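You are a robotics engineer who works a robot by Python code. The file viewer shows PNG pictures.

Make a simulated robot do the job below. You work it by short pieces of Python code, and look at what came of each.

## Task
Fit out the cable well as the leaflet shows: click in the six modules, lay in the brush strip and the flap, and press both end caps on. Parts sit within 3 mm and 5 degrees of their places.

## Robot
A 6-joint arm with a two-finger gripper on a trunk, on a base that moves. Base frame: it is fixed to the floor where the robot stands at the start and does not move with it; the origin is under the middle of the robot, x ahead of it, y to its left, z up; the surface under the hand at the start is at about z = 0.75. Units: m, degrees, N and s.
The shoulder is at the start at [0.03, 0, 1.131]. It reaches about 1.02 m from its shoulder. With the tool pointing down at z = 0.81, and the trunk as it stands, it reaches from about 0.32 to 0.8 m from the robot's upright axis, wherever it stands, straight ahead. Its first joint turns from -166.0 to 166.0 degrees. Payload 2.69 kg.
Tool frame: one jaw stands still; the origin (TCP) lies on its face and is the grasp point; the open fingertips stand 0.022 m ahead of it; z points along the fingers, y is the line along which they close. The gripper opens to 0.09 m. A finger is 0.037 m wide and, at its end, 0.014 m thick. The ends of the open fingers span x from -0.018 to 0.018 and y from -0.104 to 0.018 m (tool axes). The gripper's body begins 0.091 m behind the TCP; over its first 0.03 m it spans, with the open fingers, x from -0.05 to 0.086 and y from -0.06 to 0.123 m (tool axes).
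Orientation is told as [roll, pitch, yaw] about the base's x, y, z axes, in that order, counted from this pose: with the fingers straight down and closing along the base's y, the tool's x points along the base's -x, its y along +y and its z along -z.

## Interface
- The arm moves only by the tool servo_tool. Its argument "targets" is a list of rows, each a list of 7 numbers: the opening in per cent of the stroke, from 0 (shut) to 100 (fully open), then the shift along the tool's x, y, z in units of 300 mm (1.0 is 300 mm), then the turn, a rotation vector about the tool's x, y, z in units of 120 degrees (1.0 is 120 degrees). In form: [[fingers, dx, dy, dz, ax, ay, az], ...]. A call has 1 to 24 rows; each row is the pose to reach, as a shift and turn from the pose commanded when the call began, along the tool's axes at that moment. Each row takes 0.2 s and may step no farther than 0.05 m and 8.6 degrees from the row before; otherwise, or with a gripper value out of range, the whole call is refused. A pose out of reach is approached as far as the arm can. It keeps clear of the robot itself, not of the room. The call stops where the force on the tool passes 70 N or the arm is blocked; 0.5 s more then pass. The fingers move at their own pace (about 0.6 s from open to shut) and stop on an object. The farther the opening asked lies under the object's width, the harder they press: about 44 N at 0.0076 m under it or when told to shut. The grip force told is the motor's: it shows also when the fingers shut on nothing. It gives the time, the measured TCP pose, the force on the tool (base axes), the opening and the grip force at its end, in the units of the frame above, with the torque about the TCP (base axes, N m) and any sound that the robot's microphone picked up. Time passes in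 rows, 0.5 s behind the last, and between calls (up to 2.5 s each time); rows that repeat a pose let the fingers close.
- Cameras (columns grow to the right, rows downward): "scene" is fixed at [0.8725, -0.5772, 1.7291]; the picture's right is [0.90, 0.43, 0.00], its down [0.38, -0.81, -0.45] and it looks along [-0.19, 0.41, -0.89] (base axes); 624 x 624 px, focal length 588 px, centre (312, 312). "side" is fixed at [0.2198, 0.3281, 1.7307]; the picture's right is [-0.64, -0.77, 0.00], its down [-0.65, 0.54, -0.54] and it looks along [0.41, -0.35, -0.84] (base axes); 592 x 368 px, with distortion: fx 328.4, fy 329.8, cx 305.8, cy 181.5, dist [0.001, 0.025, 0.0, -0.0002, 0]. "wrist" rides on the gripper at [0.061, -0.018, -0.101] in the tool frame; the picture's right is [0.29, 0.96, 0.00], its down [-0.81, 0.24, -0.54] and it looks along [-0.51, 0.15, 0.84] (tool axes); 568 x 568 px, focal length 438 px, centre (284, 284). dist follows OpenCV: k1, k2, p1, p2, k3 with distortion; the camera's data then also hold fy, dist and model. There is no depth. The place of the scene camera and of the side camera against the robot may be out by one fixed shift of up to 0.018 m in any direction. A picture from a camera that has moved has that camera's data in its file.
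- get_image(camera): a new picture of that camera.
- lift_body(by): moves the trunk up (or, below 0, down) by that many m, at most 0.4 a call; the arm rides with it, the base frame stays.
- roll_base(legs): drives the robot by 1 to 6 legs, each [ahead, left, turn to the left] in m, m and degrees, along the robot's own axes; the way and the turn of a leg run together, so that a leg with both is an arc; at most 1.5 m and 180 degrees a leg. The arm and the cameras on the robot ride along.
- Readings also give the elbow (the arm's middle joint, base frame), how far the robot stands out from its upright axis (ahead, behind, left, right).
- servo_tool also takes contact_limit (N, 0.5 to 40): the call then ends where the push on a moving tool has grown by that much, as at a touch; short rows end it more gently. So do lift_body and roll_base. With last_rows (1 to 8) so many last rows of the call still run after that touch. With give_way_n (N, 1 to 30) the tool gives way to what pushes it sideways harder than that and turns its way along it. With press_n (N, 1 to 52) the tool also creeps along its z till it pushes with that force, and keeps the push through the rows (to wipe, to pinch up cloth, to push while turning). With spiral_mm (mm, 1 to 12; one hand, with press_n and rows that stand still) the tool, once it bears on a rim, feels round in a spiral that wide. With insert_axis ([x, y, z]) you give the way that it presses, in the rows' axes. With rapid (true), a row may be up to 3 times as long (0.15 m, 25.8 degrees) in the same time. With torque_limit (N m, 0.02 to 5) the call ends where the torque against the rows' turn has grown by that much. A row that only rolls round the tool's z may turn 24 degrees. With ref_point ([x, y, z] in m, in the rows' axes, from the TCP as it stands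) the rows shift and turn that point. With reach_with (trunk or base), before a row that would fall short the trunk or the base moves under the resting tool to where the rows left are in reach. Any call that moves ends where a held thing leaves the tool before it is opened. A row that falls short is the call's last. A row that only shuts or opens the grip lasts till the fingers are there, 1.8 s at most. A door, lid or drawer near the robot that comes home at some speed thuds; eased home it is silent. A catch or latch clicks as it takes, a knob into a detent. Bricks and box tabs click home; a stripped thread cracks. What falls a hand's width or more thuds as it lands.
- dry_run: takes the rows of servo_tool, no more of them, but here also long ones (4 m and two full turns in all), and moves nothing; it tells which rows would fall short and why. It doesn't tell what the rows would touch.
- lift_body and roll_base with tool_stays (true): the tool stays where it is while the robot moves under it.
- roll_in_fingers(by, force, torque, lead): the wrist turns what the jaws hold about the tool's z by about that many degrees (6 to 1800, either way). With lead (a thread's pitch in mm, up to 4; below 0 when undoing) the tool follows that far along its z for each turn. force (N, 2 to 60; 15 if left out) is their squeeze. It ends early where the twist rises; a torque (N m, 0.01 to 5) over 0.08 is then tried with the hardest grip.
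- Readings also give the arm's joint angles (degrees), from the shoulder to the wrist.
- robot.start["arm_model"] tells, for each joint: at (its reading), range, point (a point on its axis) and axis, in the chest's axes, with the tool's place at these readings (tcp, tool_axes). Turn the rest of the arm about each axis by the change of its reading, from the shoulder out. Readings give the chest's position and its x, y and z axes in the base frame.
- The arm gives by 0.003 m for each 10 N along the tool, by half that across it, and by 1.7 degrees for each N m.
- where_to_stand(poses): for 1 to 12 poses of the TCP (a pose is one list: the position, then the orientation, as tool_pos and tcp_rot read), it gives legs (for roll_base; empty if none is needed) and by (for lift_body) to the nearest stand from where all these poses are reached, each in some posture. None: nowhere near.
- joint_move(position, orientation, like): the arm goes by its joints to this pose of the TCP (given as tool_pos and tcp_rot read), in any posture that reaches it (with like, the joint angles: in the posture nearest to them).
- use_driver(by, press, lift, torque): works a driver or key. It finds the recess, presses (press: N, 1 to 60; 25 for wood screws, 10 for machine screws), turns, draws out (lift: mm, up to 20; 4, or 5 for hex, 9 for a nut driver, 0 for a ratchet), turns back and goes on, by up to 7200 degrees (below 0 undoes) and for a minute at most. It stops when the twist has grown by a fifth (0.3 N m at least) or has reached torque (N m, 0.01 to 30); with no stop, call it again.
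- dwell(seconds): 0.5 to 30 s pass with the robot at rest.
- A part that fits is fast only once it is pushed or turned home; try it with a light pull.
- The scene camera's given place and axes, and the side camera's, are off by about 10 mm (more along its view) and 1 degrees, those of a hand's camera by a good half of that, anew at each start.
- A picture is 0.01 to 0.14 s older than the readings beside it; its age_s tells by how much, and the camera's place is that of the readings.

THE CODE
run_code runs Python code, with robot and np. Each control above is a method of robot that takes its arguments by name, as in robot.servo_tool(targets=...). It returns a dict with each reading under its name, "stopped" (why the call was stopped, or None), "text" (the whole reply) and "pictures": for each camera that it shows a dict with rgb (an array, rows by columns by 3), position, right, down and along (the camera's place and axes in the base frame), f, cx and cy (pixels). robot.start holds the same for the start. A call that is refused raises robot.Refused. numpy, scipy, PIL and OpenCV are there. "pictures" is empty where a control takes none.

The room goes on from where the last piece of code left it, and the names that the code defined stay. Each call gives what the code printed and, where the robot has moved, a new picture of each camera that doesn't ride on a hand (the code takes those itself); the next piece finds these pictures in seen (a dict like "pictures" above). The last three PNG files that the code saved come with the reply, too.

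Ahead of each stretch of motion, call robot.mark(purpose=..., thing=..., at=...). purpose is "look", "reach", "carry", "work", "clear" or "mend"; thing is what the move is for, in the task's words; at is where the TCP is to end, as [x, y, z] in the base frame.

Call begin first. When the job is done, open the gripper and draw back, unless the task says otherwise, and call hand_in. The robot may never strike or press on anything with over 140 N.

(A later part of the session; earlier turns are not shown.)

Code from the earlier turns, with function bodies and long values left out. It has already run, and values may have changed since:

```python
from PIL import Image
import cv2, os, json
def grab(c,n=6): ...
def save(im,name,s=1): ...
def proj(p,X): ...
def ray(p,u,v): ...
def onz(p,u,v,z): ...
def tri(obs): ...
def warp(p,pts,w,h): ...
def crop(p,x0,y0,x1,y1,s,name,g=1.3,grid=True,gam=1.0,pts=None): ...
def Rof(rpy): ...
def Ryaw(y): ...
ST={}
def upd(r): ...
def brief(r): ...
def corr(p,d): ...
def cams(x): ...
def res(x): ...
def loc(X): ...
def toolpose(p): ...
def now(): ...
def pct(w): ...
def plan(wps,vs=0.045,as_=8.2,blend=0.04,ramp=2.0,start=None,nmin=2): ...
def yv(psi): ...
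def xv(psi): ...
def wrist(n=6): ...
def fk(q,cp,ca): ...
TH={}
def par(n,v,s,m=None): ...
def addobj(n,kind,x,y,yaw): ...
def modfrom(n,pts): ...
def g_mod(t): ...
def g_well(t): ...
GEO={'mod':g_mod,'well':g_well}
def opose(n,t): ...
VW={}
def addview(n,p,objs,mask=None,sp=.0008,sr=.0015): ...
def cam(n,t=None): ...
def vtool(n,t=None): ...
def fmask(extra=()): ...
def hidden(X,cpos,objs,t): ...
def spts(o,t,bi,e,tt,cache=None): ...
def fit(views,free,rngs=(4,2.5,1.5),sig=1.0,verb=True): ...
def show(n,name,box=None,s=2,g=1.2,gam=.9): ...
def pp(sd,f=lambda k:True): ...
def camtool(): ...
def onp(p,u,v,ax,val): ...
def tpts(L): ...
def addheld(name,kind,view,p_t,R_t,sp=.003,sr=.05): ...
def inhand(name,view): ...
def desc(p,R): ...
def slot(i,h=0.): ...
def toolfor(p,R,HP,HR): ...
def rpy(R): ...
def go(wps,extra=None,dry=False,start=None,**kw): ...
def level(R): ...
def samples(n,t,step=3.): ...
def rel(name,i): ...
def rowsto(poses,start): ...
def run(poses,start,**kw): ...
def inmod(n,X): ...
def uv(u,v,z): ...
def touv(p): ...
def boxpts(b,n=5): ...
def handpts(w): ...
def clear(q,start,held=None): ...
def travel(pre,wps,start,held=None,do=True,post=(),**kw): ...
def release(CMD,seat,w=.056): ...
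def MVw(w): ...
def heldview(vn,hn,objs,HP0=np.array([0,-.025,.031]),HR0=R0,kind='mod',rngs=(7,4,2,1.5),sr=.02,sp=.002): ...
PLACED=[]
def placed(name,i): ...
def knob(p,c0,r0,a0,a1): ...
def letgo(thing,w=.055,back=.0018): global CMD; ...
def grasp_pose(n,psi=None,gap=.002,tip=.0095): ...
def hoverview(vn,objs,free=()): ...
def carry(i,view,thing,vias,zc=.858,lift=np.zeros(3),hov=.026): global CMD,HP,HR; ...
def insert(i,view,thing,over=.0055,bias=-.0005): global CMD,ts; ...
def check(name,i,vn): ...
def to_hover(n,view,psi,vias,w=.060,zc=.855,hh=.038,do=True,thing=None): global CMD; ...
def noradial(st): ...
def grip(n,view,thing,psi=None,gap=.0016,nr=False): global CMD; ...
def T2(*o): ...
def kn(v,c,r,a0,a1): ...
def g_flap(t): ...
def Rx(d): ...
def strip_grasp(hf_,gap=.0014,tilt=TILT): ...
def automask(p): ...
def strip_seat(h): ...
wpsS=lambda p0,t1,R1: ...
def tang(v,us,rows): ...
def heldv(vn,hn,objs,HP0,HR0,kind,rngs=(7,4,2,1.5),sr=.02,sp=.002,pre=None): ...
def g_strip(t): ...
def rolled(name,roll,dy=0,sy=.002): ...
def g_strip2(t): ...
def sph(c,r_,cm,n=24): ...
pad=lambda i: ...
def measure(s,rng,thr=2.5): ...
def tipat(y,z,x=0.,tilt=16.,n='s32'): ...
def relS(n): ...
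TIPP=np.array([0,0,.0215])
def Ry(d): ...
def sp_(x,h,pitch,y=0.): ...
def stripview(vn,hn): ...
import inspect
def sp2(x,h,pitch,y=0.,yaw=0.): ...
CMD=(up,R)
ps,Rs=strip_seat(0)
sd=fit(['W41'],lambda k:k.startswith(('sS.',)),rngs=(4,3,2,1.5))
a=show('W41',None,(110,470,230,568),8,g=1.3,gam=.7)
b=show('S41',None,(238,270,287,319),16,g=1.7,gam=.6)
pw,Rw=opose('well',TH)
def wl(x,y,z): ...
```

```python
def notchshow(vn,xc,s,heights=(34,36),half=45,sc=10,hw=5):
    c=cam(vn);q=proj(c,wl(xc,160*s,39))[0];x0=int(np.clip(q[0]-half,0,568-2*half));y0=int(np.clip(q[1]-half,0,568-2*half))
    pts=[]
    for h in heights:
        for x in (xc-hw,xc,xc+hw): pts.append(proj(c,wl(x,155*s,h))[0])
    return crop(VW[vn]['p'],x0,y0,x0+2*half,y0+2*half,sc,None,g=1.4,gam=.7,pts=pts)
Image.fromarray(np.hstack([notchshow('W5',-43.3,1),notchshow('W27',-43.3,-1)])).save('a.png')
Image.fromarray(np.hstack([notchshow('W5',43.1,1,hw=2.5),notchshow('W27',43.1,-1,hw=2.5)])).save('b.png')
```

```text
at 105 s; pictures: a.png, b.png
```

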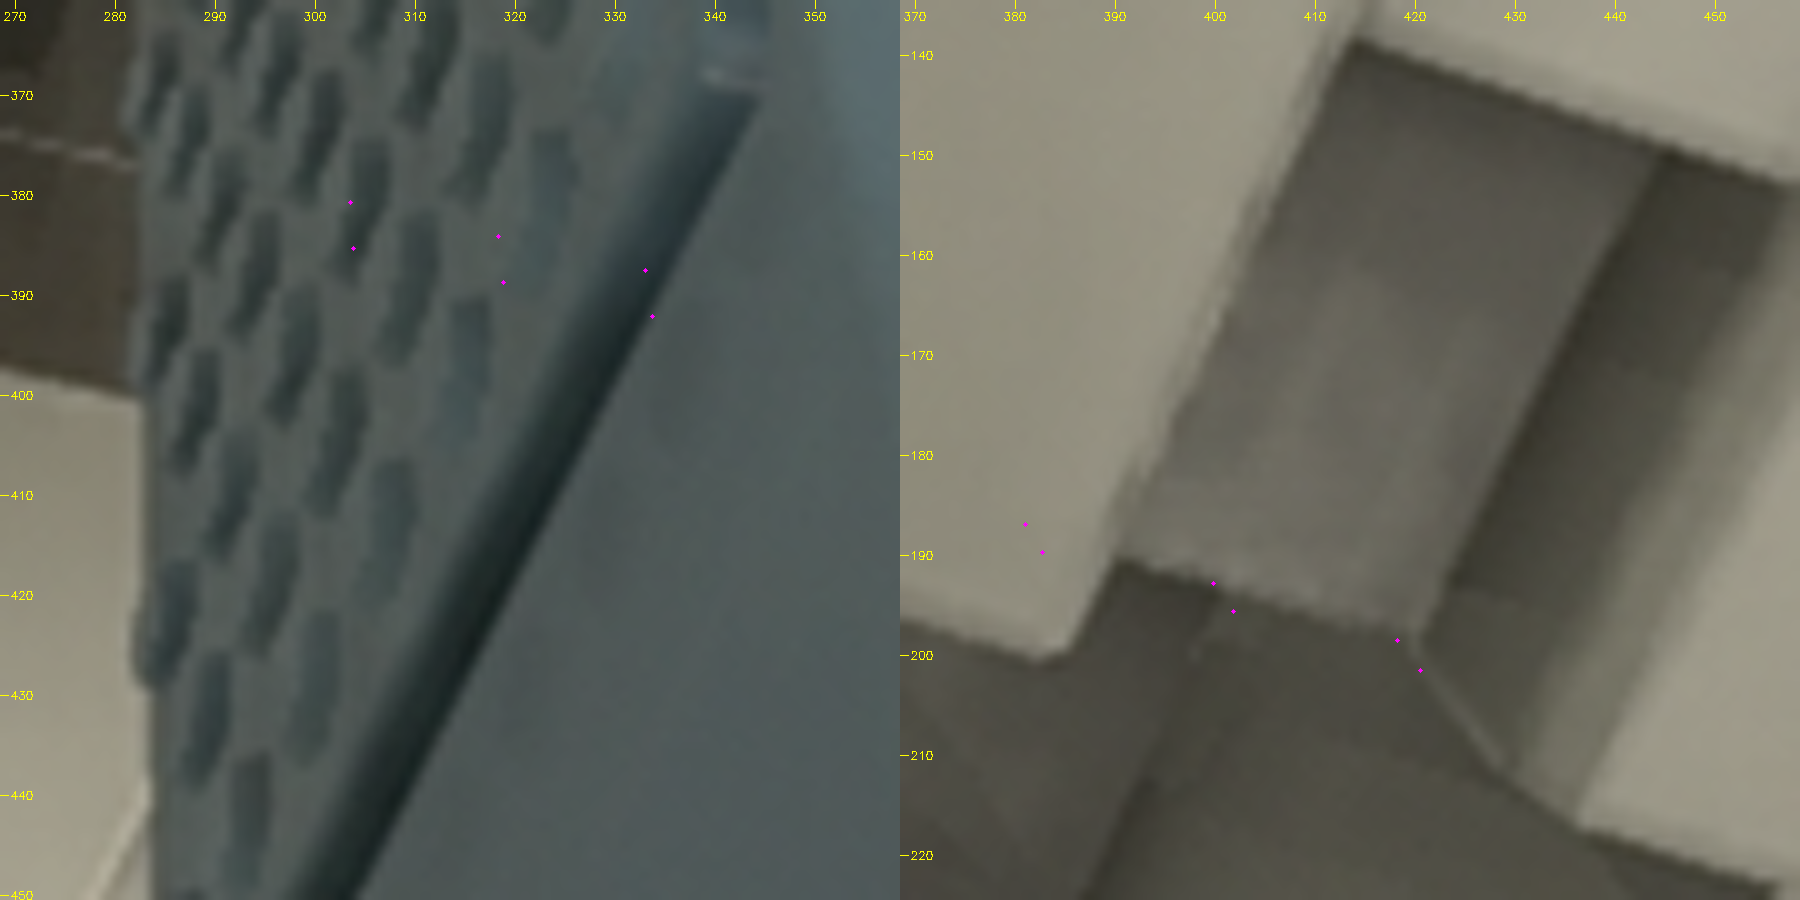

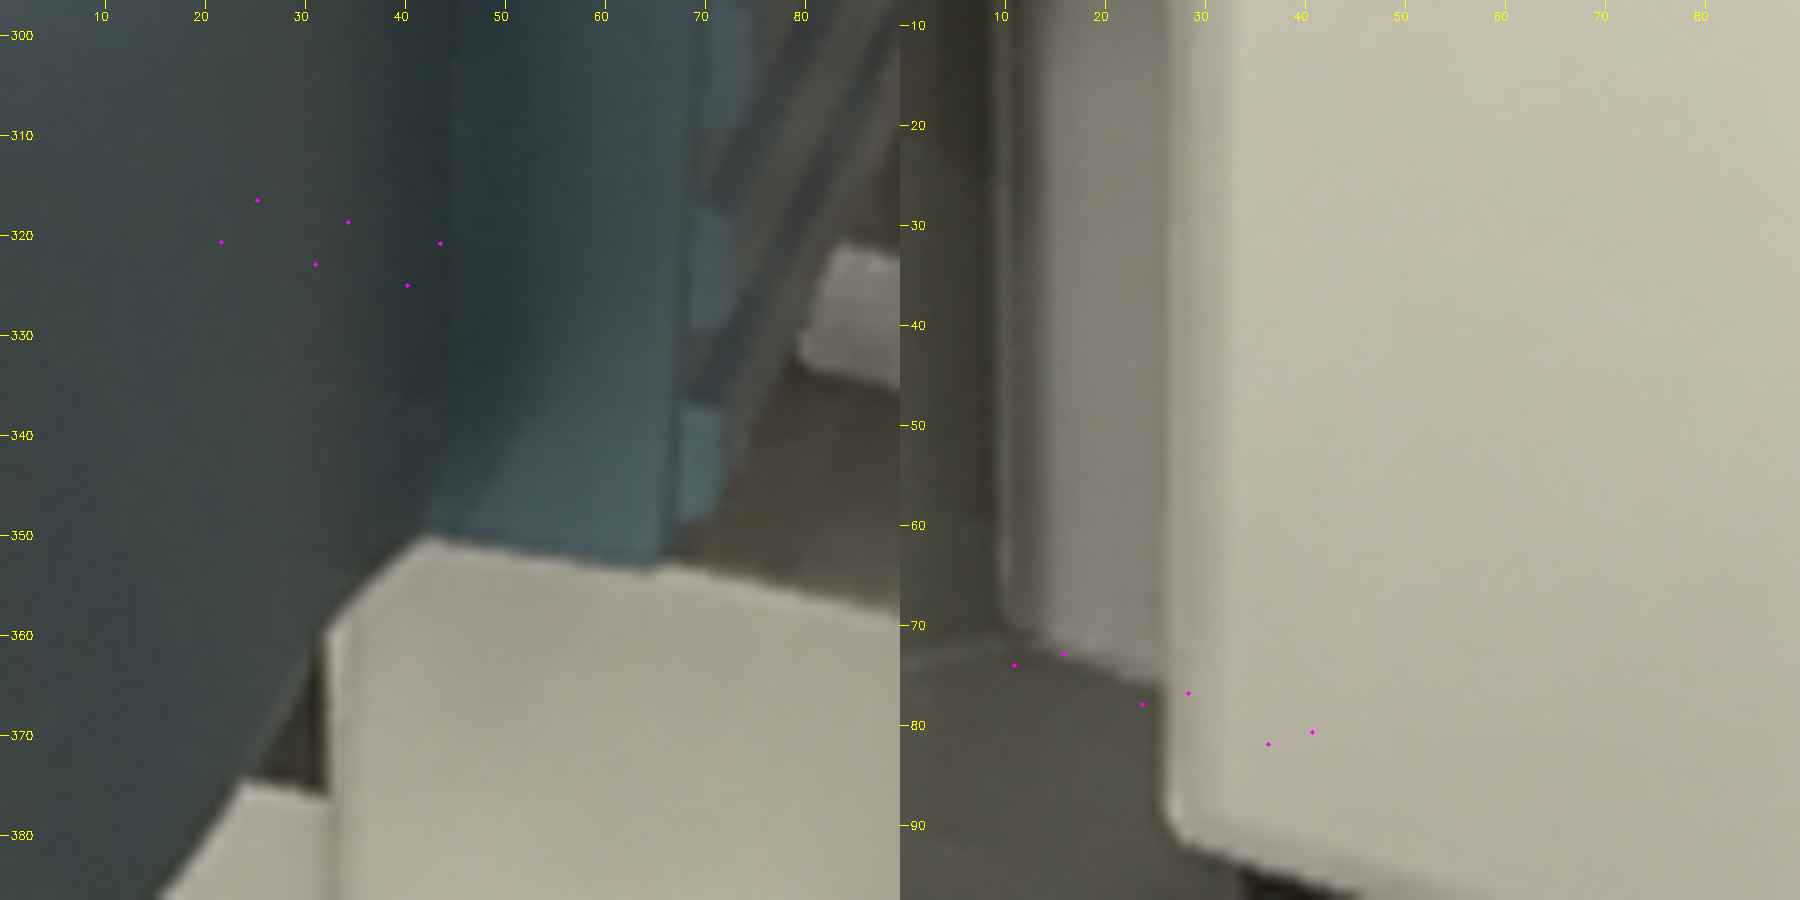

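```python
def endshow(vn,hn,half=25,sc=12):
    c=cam(vn);p,R=opose(hn,TH);q=proj(c,p+R@np.array([.1685,0,.004]))[0];x0=int(np.clip(q[0]-half,0,568-2*half));y0=int(np.clip(q[1]-half,0,568-2*half))
    pts=[proj(c,p+R@np.array([TH['sL'],y,z]))[0] for y in (-TH['sw'],TH['sw']) for z in (TH['sh'],0,-.002,-.004)]
    return crop(VW[vn]['p'],x0,y0,x0+2*half,y0+2*half,sc,None,g=1.6,gam=.7,pts=pts)
Image.fromarray(np.hstack([endshow('W35','h35'),endshow('W36','h36'),endshow('W37','h37')])).save('a.png')
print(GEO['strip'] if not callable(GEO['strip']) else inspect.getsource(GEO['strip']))
for n in ('strip','s30','s31','s32','s34'): print(n,{k:round(TH[k]*1000,1) for k in TH if k.startswith(n+'.')})
```

```text
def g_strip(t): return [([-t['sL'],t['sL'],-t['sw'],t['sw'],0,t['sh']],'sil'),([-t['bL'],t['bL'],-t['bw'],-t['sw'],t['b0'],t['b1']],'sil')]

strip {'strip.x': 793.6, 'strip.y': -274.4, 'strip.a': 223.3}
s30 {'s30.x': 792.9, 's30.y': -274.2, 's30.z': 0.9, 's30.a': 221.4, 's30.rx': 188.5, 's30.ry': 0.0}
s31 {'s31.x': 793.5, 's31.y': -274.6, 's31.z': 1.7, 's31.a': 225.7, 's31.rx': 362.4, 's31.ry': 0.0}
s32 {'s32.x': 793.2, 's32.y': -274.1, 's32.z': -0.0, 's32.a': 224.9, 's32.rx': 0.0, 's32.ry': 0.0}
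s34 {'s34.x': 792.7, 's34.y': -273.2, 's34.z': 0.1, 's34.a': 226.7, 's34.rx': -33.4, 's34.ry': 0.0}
at 105 s; pictures: a.png
```

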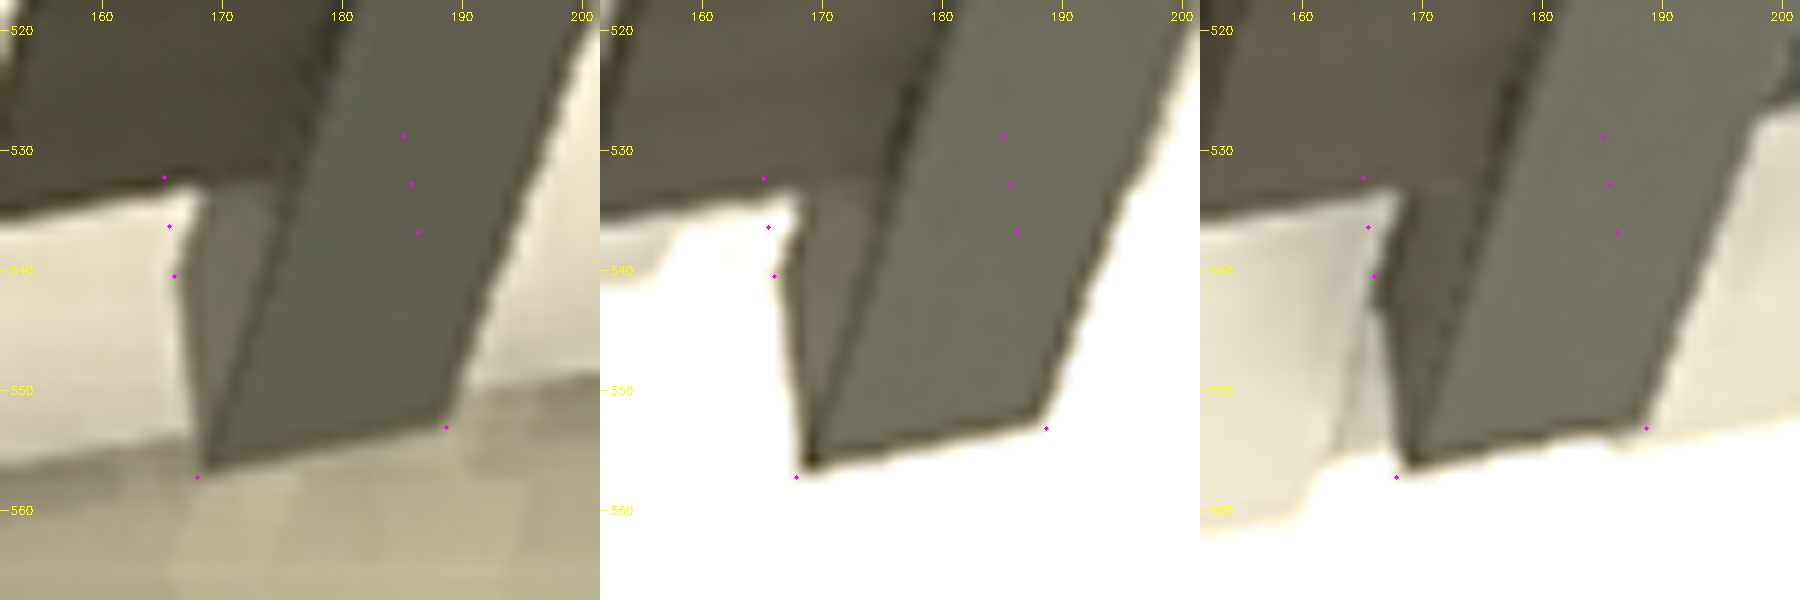

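```python
def rect(vn,x0,x1,y0,y1,z,sc=20,g=1.5,gam=.7):
    c=cam(vn);xs=np.arange(x0,x1,1/sc);ys=np.arange(y1,y0,-1/sc);X,Y=np.meshgrid(xs,ys)
    Pn=pw+np.stack([X.ravel(),Y.ravel(),np.full(X.size,z)],1)@Rw.T/1000
    q=proj(c,Pn).reshape(*X.shape,2).astype(np.float32)
    im=cv2.remap(VW[vn]['p']['rgb'],q[...,0],q[...,1],cv2.INTER_CUBIC).astype(np.float32)
    im=np.ascontiguousarray(np.clip(255*(im/255)**gam*g,0,255).astype(np.uint8))
    for x in range(int(np.ceil(x0/5))*5,int(x1),5):
        u=int((x-x0)*sc);cv2.line(im,(u,0),(u,8),(255,255,0),1);cv2.putText(im,str(x),(u-12,20),0,.38,(255,255,0),1)
    for y in range(int(np.ceil(y0/5))*5,int(y1),5):
        v=int((y1-y)*sc);cv2.line(im,(0,v),(8,v),(255,255,0),1);cv2.putText(im,str(y),(10,v+4),0,.38,(255,255,0),1)
    cv2.putText(im,vn,(40,50),0,.7,(255,0,255),2)
    return im
Image.fromarray(np.hstack([rect(v,-57,-33,130,186,44.25,16,g=1.2) for v in ('W9','W10','W15','W18','W41')])).save('a.png')
Image.fromarray(np.hstack([rect(v,-57,-33,-186,-130,44.25,16,g=1.2) for v in ('W26','W27','W24','S41')])).save('b.png')
```

```text
code88:6: RuntimeWarning: invalid value encountered in power
  im=np.ascontiguousarray(np.clip(255*(im/255)**gam*g,0,255).astype(np.uint8))
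code88:6: RuntimeWarning: invalid value encountered in cast
  im=np.ascontiguousarray(np.clip(255*(im/255)**gam*g,0,255).astype(np.uint8))
at 105 s; pictures: a.png, b.png
```

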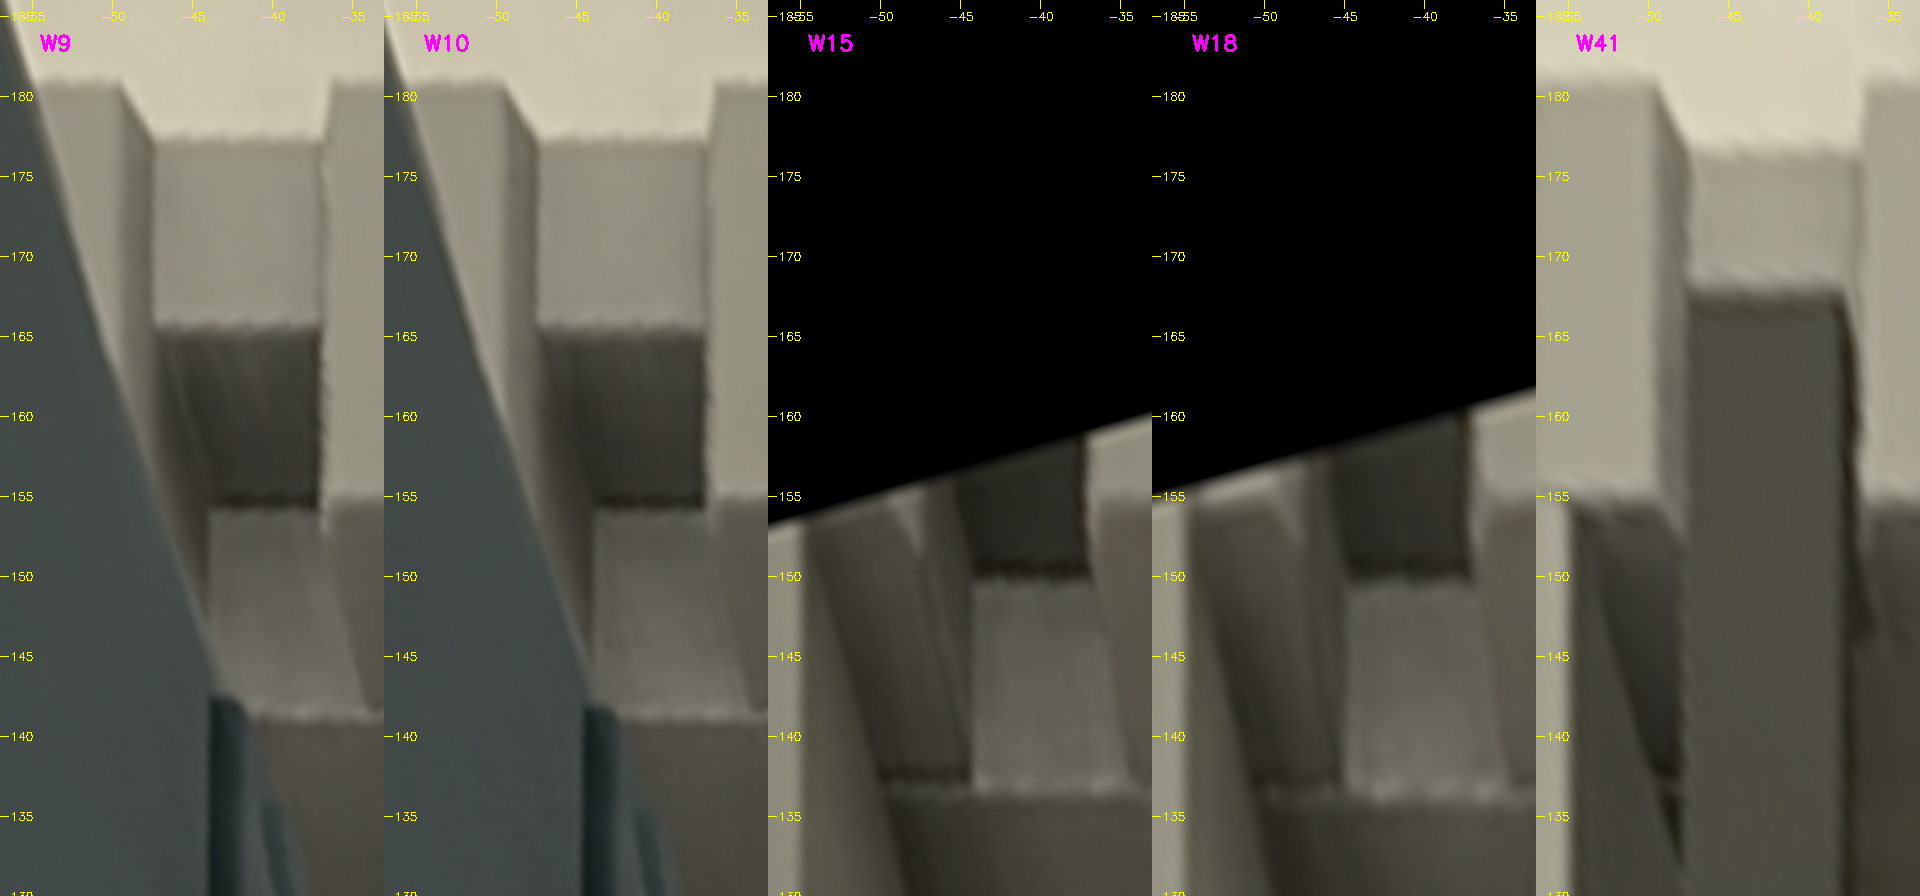

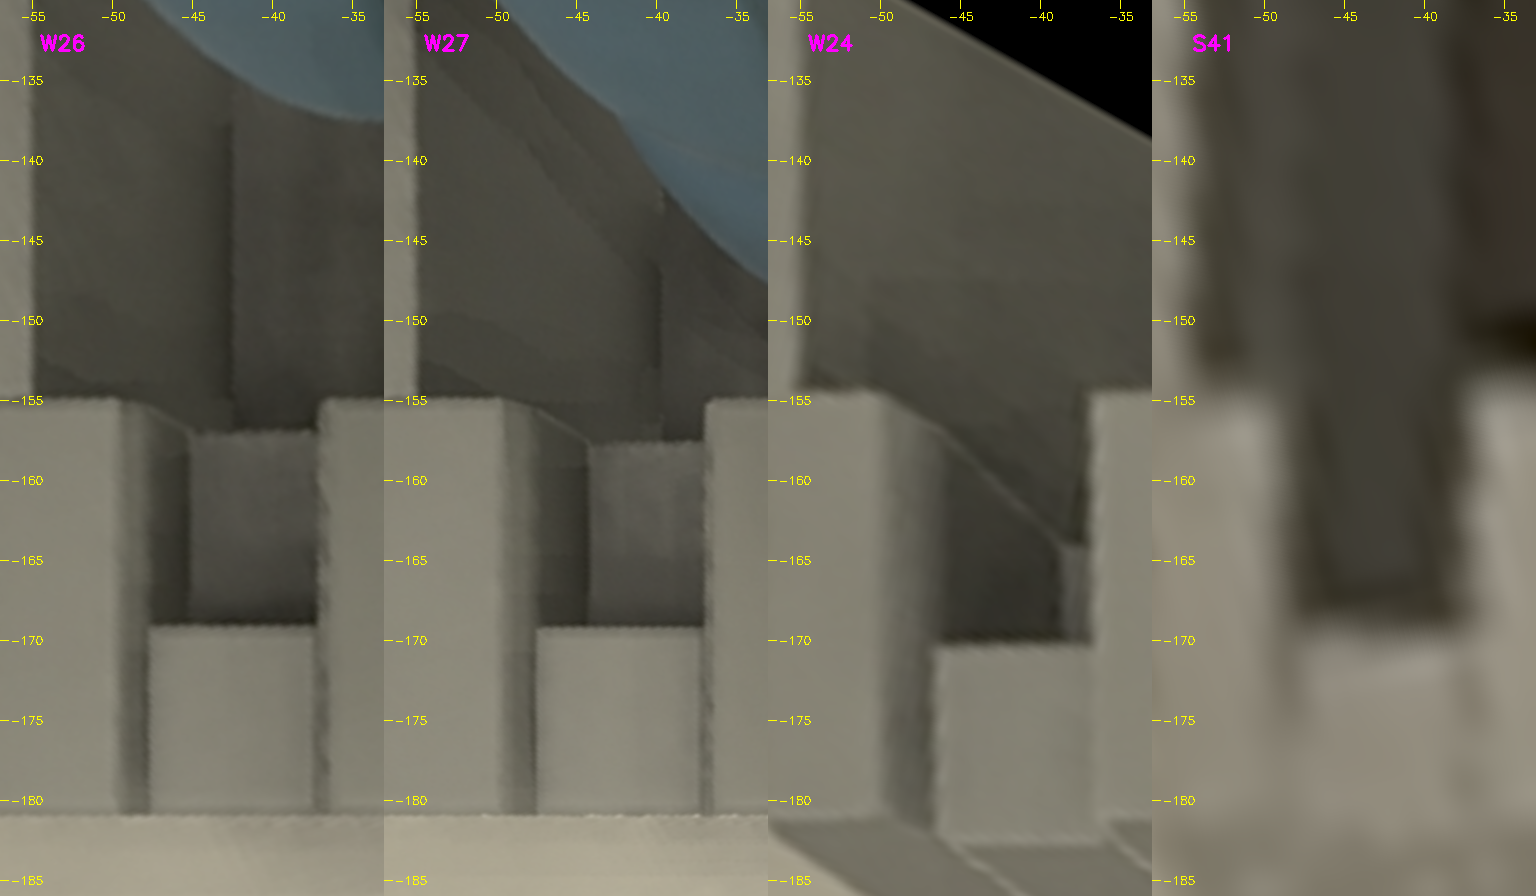

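```python
tp,tR=vtool('W41')
def towell(X): return Rw.T@(np.array(X)-pw)*1000
print('tip in well frame',towell(tp+tR@TIPP), 'cmd tip',towell(CMD[0]+CMD[1]@TIPP))
tp0,tR0=vtool('W40');print('tip at touch',towell(tp0+tR0@TIPP))
Image.fromarray(np.hstack([rect(v,-62,-20,-60,60,44.25,10,g=1.5) for v in ('W40','W41')])).save('a.png')
```

```text
tip in well frame [-50.4423   0.4787  45.7487] cmd tip [-51.2043   1.1504  45.8336]
tip at touch [-49.3914   1.158   42.2587]
at 105 s; pictures: a.png
```

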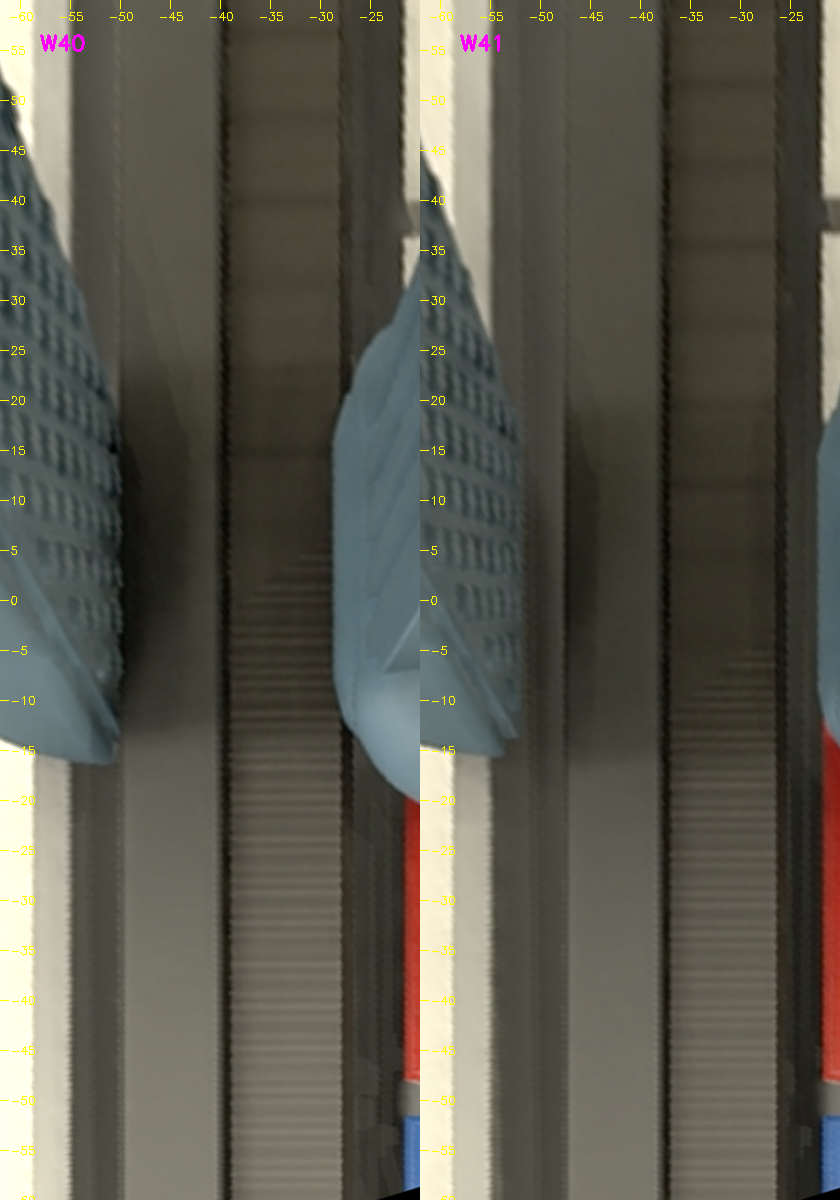

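```python
p,R=CMD;g=ST['g']
e=lambda x,y,z: Rw@np.array([x,y,z])/1000
A=p+e(7.2,0,.8)
robot.mark(purpose='work',thing='brush strip',at=(A+e(0,0,-4.5)).tolist())
r=run([(A,R,g),(A+e(0,0,-2),R,g),(A+e(0,0,-3.5),R,g),(A+e(0,0,-5),R,g),(A+e(0,0,-6.5),R,g)],CMD,contact_limit=6)
P=wrist(8);addview('W42',P,['well']+PLACED,automask(P),sp=.001);VW['W42']['occ']=['sS']
sd=fit(['W42'],lambda k:k.startswith('W42.'),rngs=(8,4,2,1.5));pp(sd)
tp,tR=vtool('W42');print('tip in well frame',towell(tp+tR@TIPP))
Image.fromarray(np.hstack([rect(v,-57,-20,130,186,44.25,14,g=1.3) for v in ('W41','W42')])).save('a.png')
Image.fromarray(np.hstack([rect(v,-62,-20,-60,60,44.25,10,g=1.5) for v in ('W41','W42')])).save('b.png')
```

```text
t 106.4 p [0.5171, 0.0061, 0.8157] rot [18.4, -0.1, 102.9] F [-1.0, 1.4, 1.1] T [-0.04, 0.03, 0.0] w 0.0268 0.0 | stop: stopped in row 5: the force on the tool changed by as much as was asked; the commanded pose now lies on the row's line, as far along as the tool got ["joints allow a turn about the tool's z of: [240.0, -100.0]", "stopped in row 5: the force on the tool changed by as much as was asked; the commanded pose now lies on the row's line, as far along as the tool got"]
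{'W42': (920, 0.21)}
W42.d0=0.2(0.0), W42.d1=-0.8(0.0), W42.d2=-0.1(0.1), W42.d3=0.9(0.4), W42.d4=0.8(1.0), W42.d5=-0.3(0.3)
tip in well frame [-44.0821   0.2186  44.2595]
at 106 s; pictures: scene, side, a.png, b.png
```

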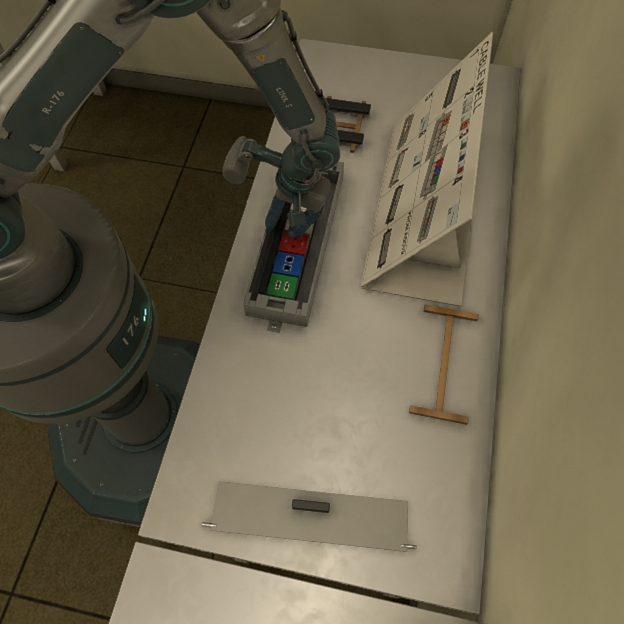

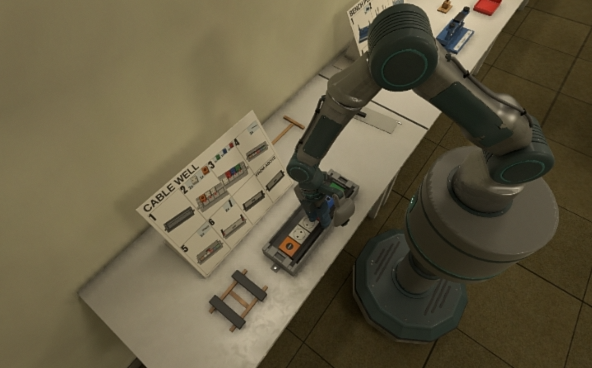

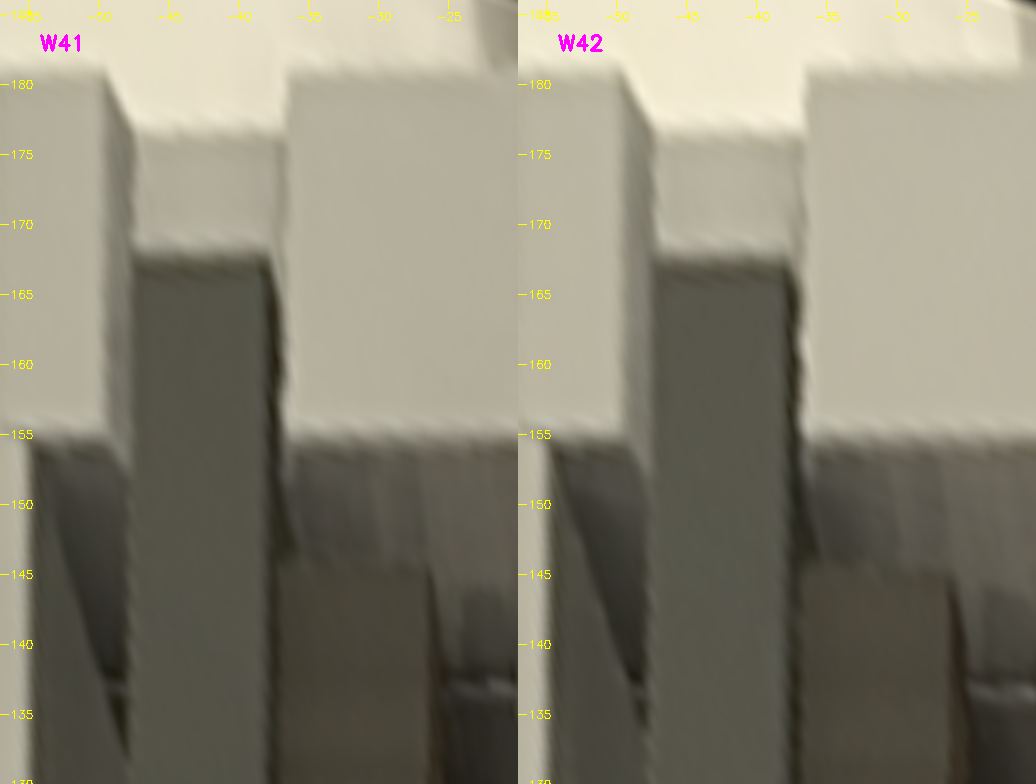

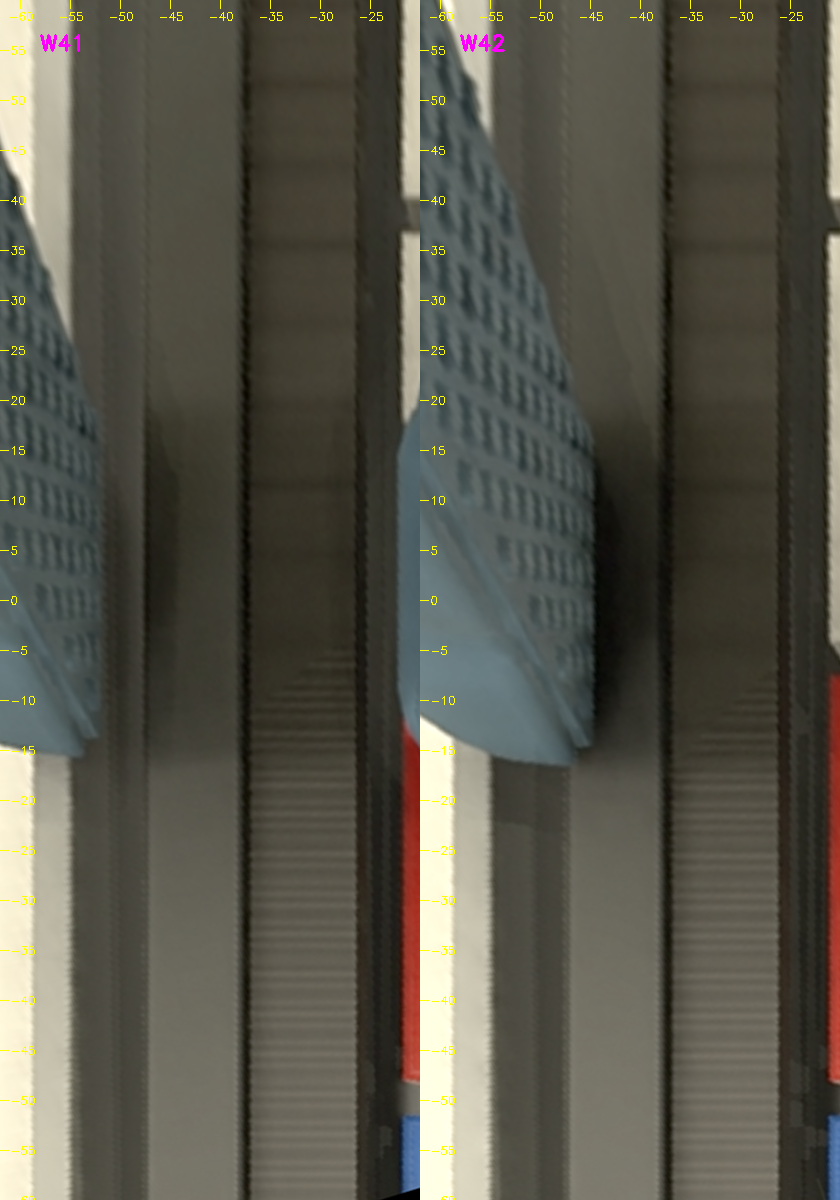

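```python
def prof(vn,on,xa,xb,z,ys):
    c=cam(vn);p,R=opose(on,TH);xs=np.linspace(xa,xb,60);X,Y=np.meshgrid(xs,ys)
    Pn=p+np.stack([X.ravel(),Y.ravel(),np.full(X.size,z)],1)@R.T/1000
    q=proj(c,Pn).reshape(*X.shape,2).astype(np.float32)
    im=cv2.remap(VW[vn]['p']['rgb'].astype(np.float32).mean(2),q[...,0],q[...,1],cv2.INTER_LINEAR,borderValue=np.nan)
    return im,q
for vn in VW:
    for on in ('strip','s30','s31','s32','s34'):
        if on in VW[vn]['objs']:
            p,R=opose(on,TH);c=cam(vn);cl=R.T@(c['position']-p)*1000
            xs=np.arange(-160,161,10);q=proj(c,p+np.outer(xs/1000,R[:,0]));ok=(q>0).all(1)&(q<568).all(1)&(((p+np.outer(xs/1000,R[:,0]))-c['position'])@c['along']>0)
            mk=VW[vn].get('mask')
            if mk is not None: ok=np.array([o and bool(mk[int(b),int(a)]==0) for o,(a,b) in zip(ok,np.clip(q,0,min(mk.shape)-1))])
            print(vn,on,np.round(cl),'ang',round(np.degrees(np.arctan2(cl[1],cl[2]))),'vis',xs[ok].min() if ok.any() else None,xs[ok].max() if ok.any() else None,ok.sum())
print(VW['W2'].keys())
```

```text
W0 strip [-276.  290.  454.] ang 33 vis -70 160 24
W1 strip [-102.   23.  455.] ang 3 vis -100 160 27
W2 strip [-19.  26. 208.] ang 7 vis -160 -50 12
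S0 strip [  12. -305.  978.] ang -17 vis -160 160 33
D1 strip [-428.  727.  977.] ang 37 vis -160 160 33
W3 strip [-14.  23. 131.] ang 10 vis -110 -40 8
W12 strip [ 172. -212.  166.] ang -52 vis -90 160 9
W13 strip [ 181. -211.  132.] ang -58 vis -60 160 6
W16 strip [-290.   43.  170.] ang 14 vis -160 50 22
W17 strip [-293.   44.  130.] ang 19 vis -160 -20 15
W24 strip [-80.  54. 169.] ang 18 vis -160 -90 8
W25 strip [-81.  54. 132.] ang 22 vis -160 -90 8
W28 strip [-59. -31. 148.] ang -12 vis -60 160 23
W29 strip [-59. -33. 115.] ang -16 vis -60 160 23
W30 s30 [-56. -18. 120.] ang -9 vis -60 160 23
W31 s31 [-58.  -3. 121.] ang -1 vis -60 160 23
S31 s31 [  11.   61. 1021.] ang 3 vis -160 160 15
W32 s32 [-58. -55. 118.] ang -25 vis -60 160 23
S32 s32 [  12. -305.  978.] ang -17 vis -160 160 14
W33 s32 [-57. -47. 111.] ang -23 vis -60 160 23
W34 s34 [-58. -53. 108.] ang -26 vis -60 160 23
dict_keys(['p', 'objs', 'mask', 'im', 'lin'])
at 106 s; pictures: none, as the robot has not moved
```

```python
def endshow2(vn,hn,s=1,half=22,sc=14):
    c=cam(vn);p,R=opose(hn,TH);q=proj(c,p+R@np.array([.160*s,0,.004]))[0];print(vn,q);x0=int(np.clip(q[0]-half,0,568-2*half));y0=int(np.clip(q[1]-half,0,568-2*half))
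    pts=[proj(c,p+R@np.array([TH['sL']*s,y,z]))[0] for y in (-TH['sw'],TH['sw']) for z in (TH['sh'],0,-.002)]
    return crop(VW[vn]['p'],x0,y0,x0+2*half,y0+2*half,sc,None,g=1.3,gam=.7,pts=pts)
Image.fromarray(np.hstack([endshow2('W12','strip'),endshow2('W13','strip'),endshow2('W0','strip',-1)])).save('a.png')
Image.fromarray(np.hstack([endshow2('W16','strip',-1),endshow2('W17','strip',-1),endshow2('W24','strip',-1)])).save('b.png')
Image.fromarray(np.hstack([endshow2('W30','s30',1),endshow2('W31','s31',1),endshow2('W32','s32',1)])).save('c.png')
```

```text
W12 [187.7289 443.5753]
W13 [190.3781 506.5038]
W0 [-25.8419 129.6077]
W16 [168.6643 335.2565]
W17 [145.6009 395.3118]
W24 [445.2231 213.254 ]
W30 [176.8546 539.2968]
W31 [175.8914 534.8686]
W32 [193.1179 522.181 ]
at 106 s; pictures: a.png, b.png, c.png
```

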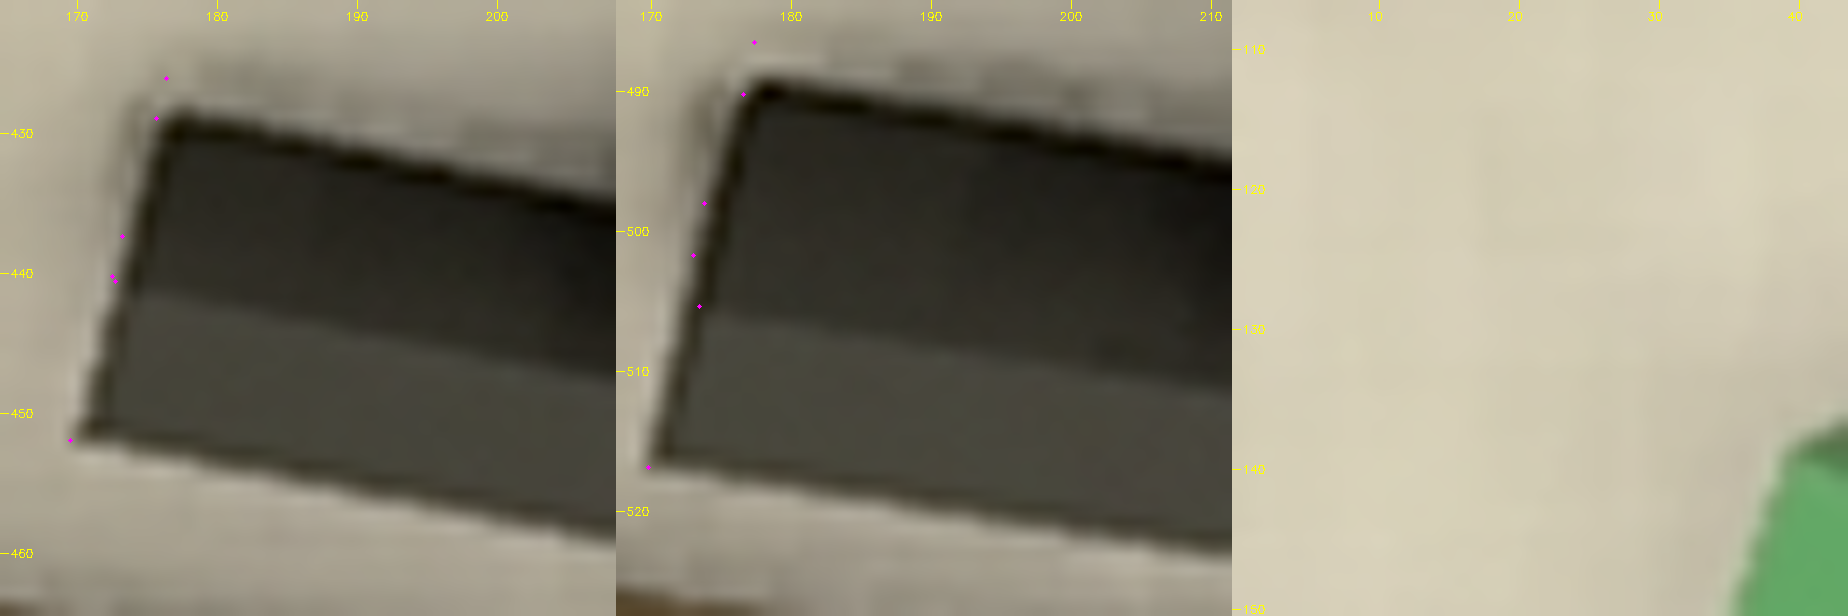

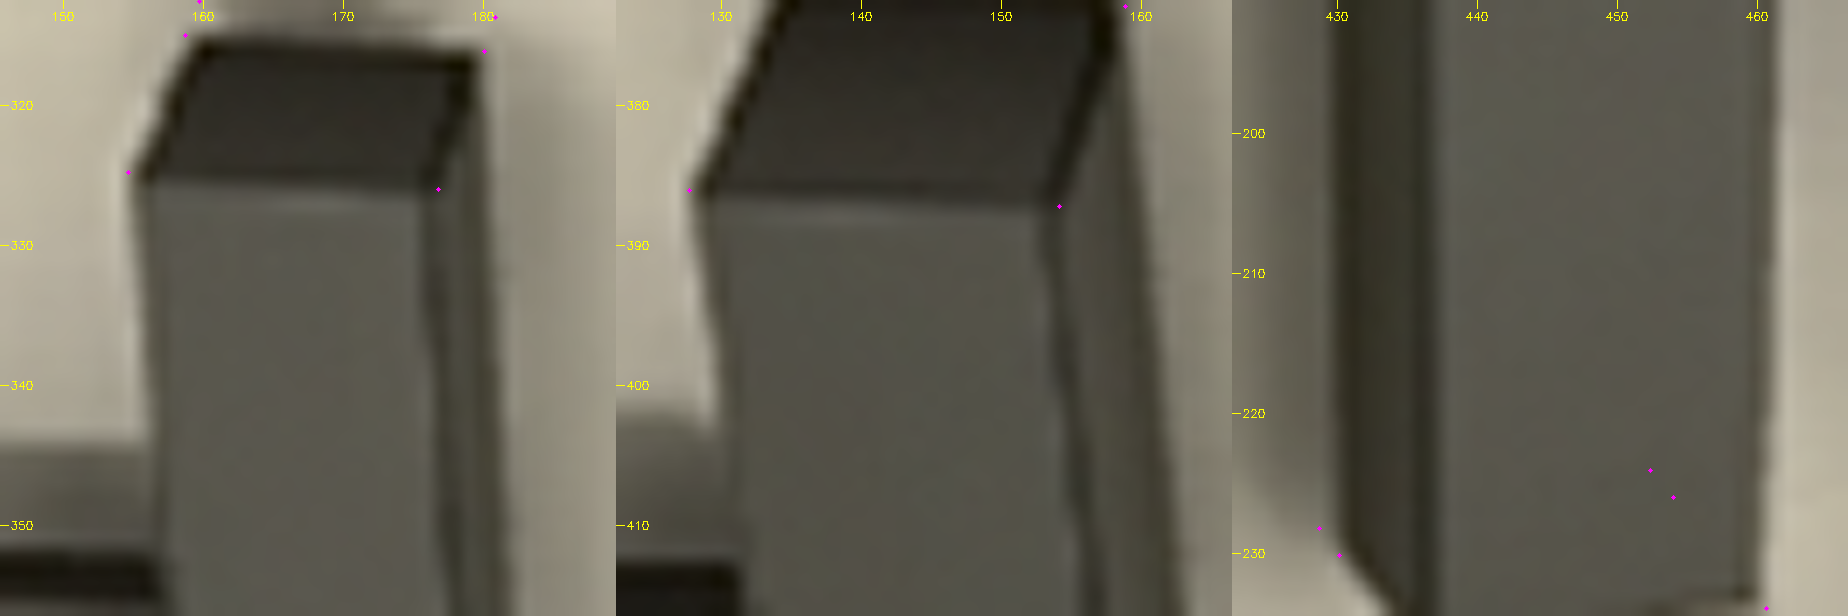

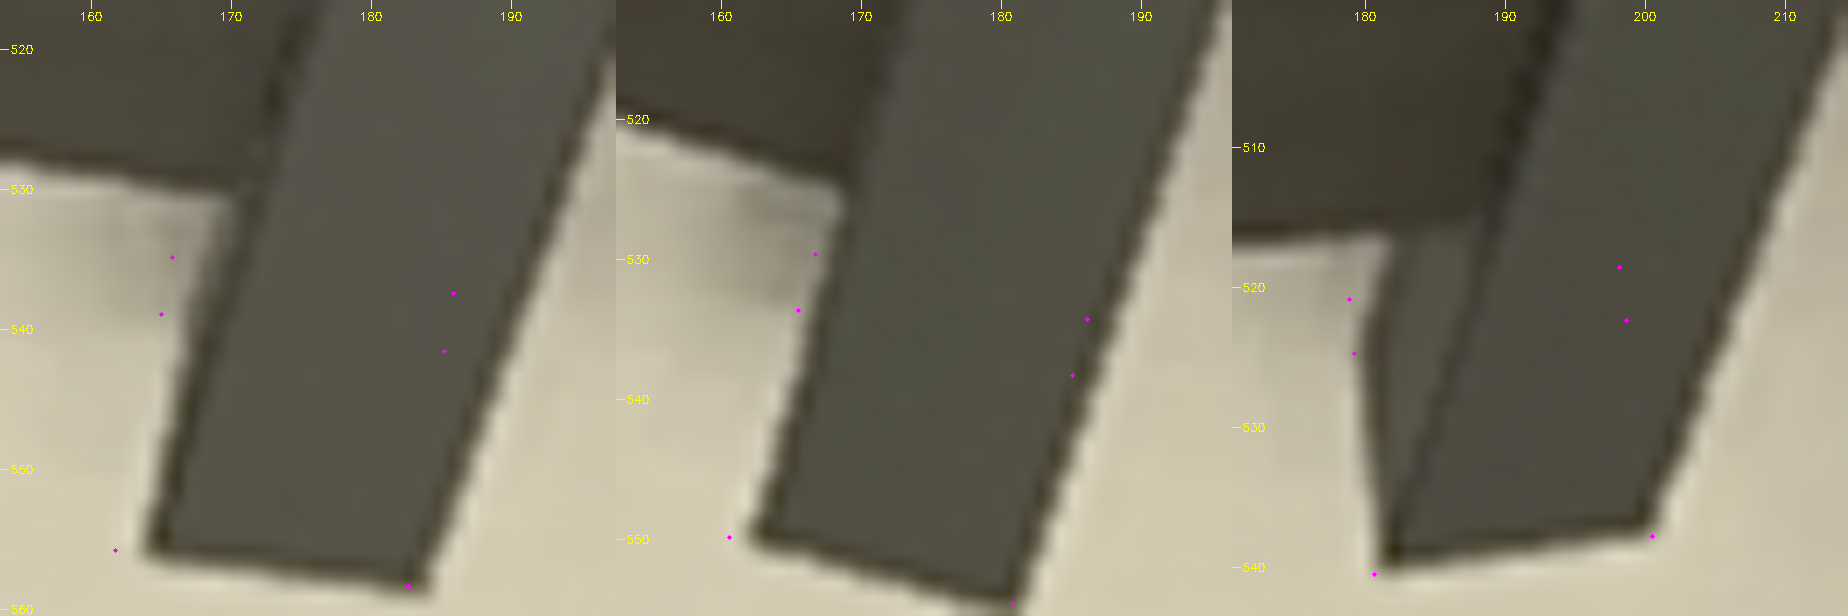

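```python
def rect(vn,x0,x1,y0,y1,z,sc=20,g=1.5,gam=.7):
    c=cam(vn);xs=np.arange(x0,x1,1/sc);ys=np.arange(y1,y0,-1/sc);X,Y=np.meshgrid(xs,ys)
    Pn=pw+np.stack([X.ravel(),Y.ravel(),np.full(X.size,z)],1)@Rw.T/1000
    q=proj(c,Pn).reshape(*X.shape,2).astype(np.float32);q[((Pn-c['position'])@c['along']<.01).reshape(X.shape)]=-99
    im=np.clip(cv2.remap(VW[vn]['p']['rgb'],q[...,0],q[...,1],cv2.INTER_CUBIC).astype(np.float32),0,255)
    im=np.ascontiguousarray(np.clip(255*(im/255)**gam*g,0,255).astype(np.uint8));st=5 if sc>=8 else 20
    for x in range(int(np.ceil(x0/st))*st,int(x1),st):
        u=int((x-x0)*sc);cv2.line(im,(u,0),(u,8),(255,255,0),1);cv2.putText(im,str(x),(u-12,20),0,.38,(255,255,0),1)
    for y in range(int(np.ceil(y0/st))*st,int(y1),st):
        v=int((y1-y)*sc);cv2.line(im,(0,v),(8,v),(255,255,0),1);cv2.putText(im,str(y),(10,v+4),0,.38,(255,255,0),1)
    cv2.putText(im,vn,(40,50),0,.7,(255,0,255),2)
    return im
Image.fromarray(np.hstack([rect(v,-65,65,-190,190,36,3,g=1.6) for v in ('W0','W2','W24','W27','W19')])).save('a.png')
Image.fromarray(crop(VW['W0']['p'],0,0,568,568,2,None)).save('b.png')
```

```text
at 106 s; pictures: a.png, b.png
```

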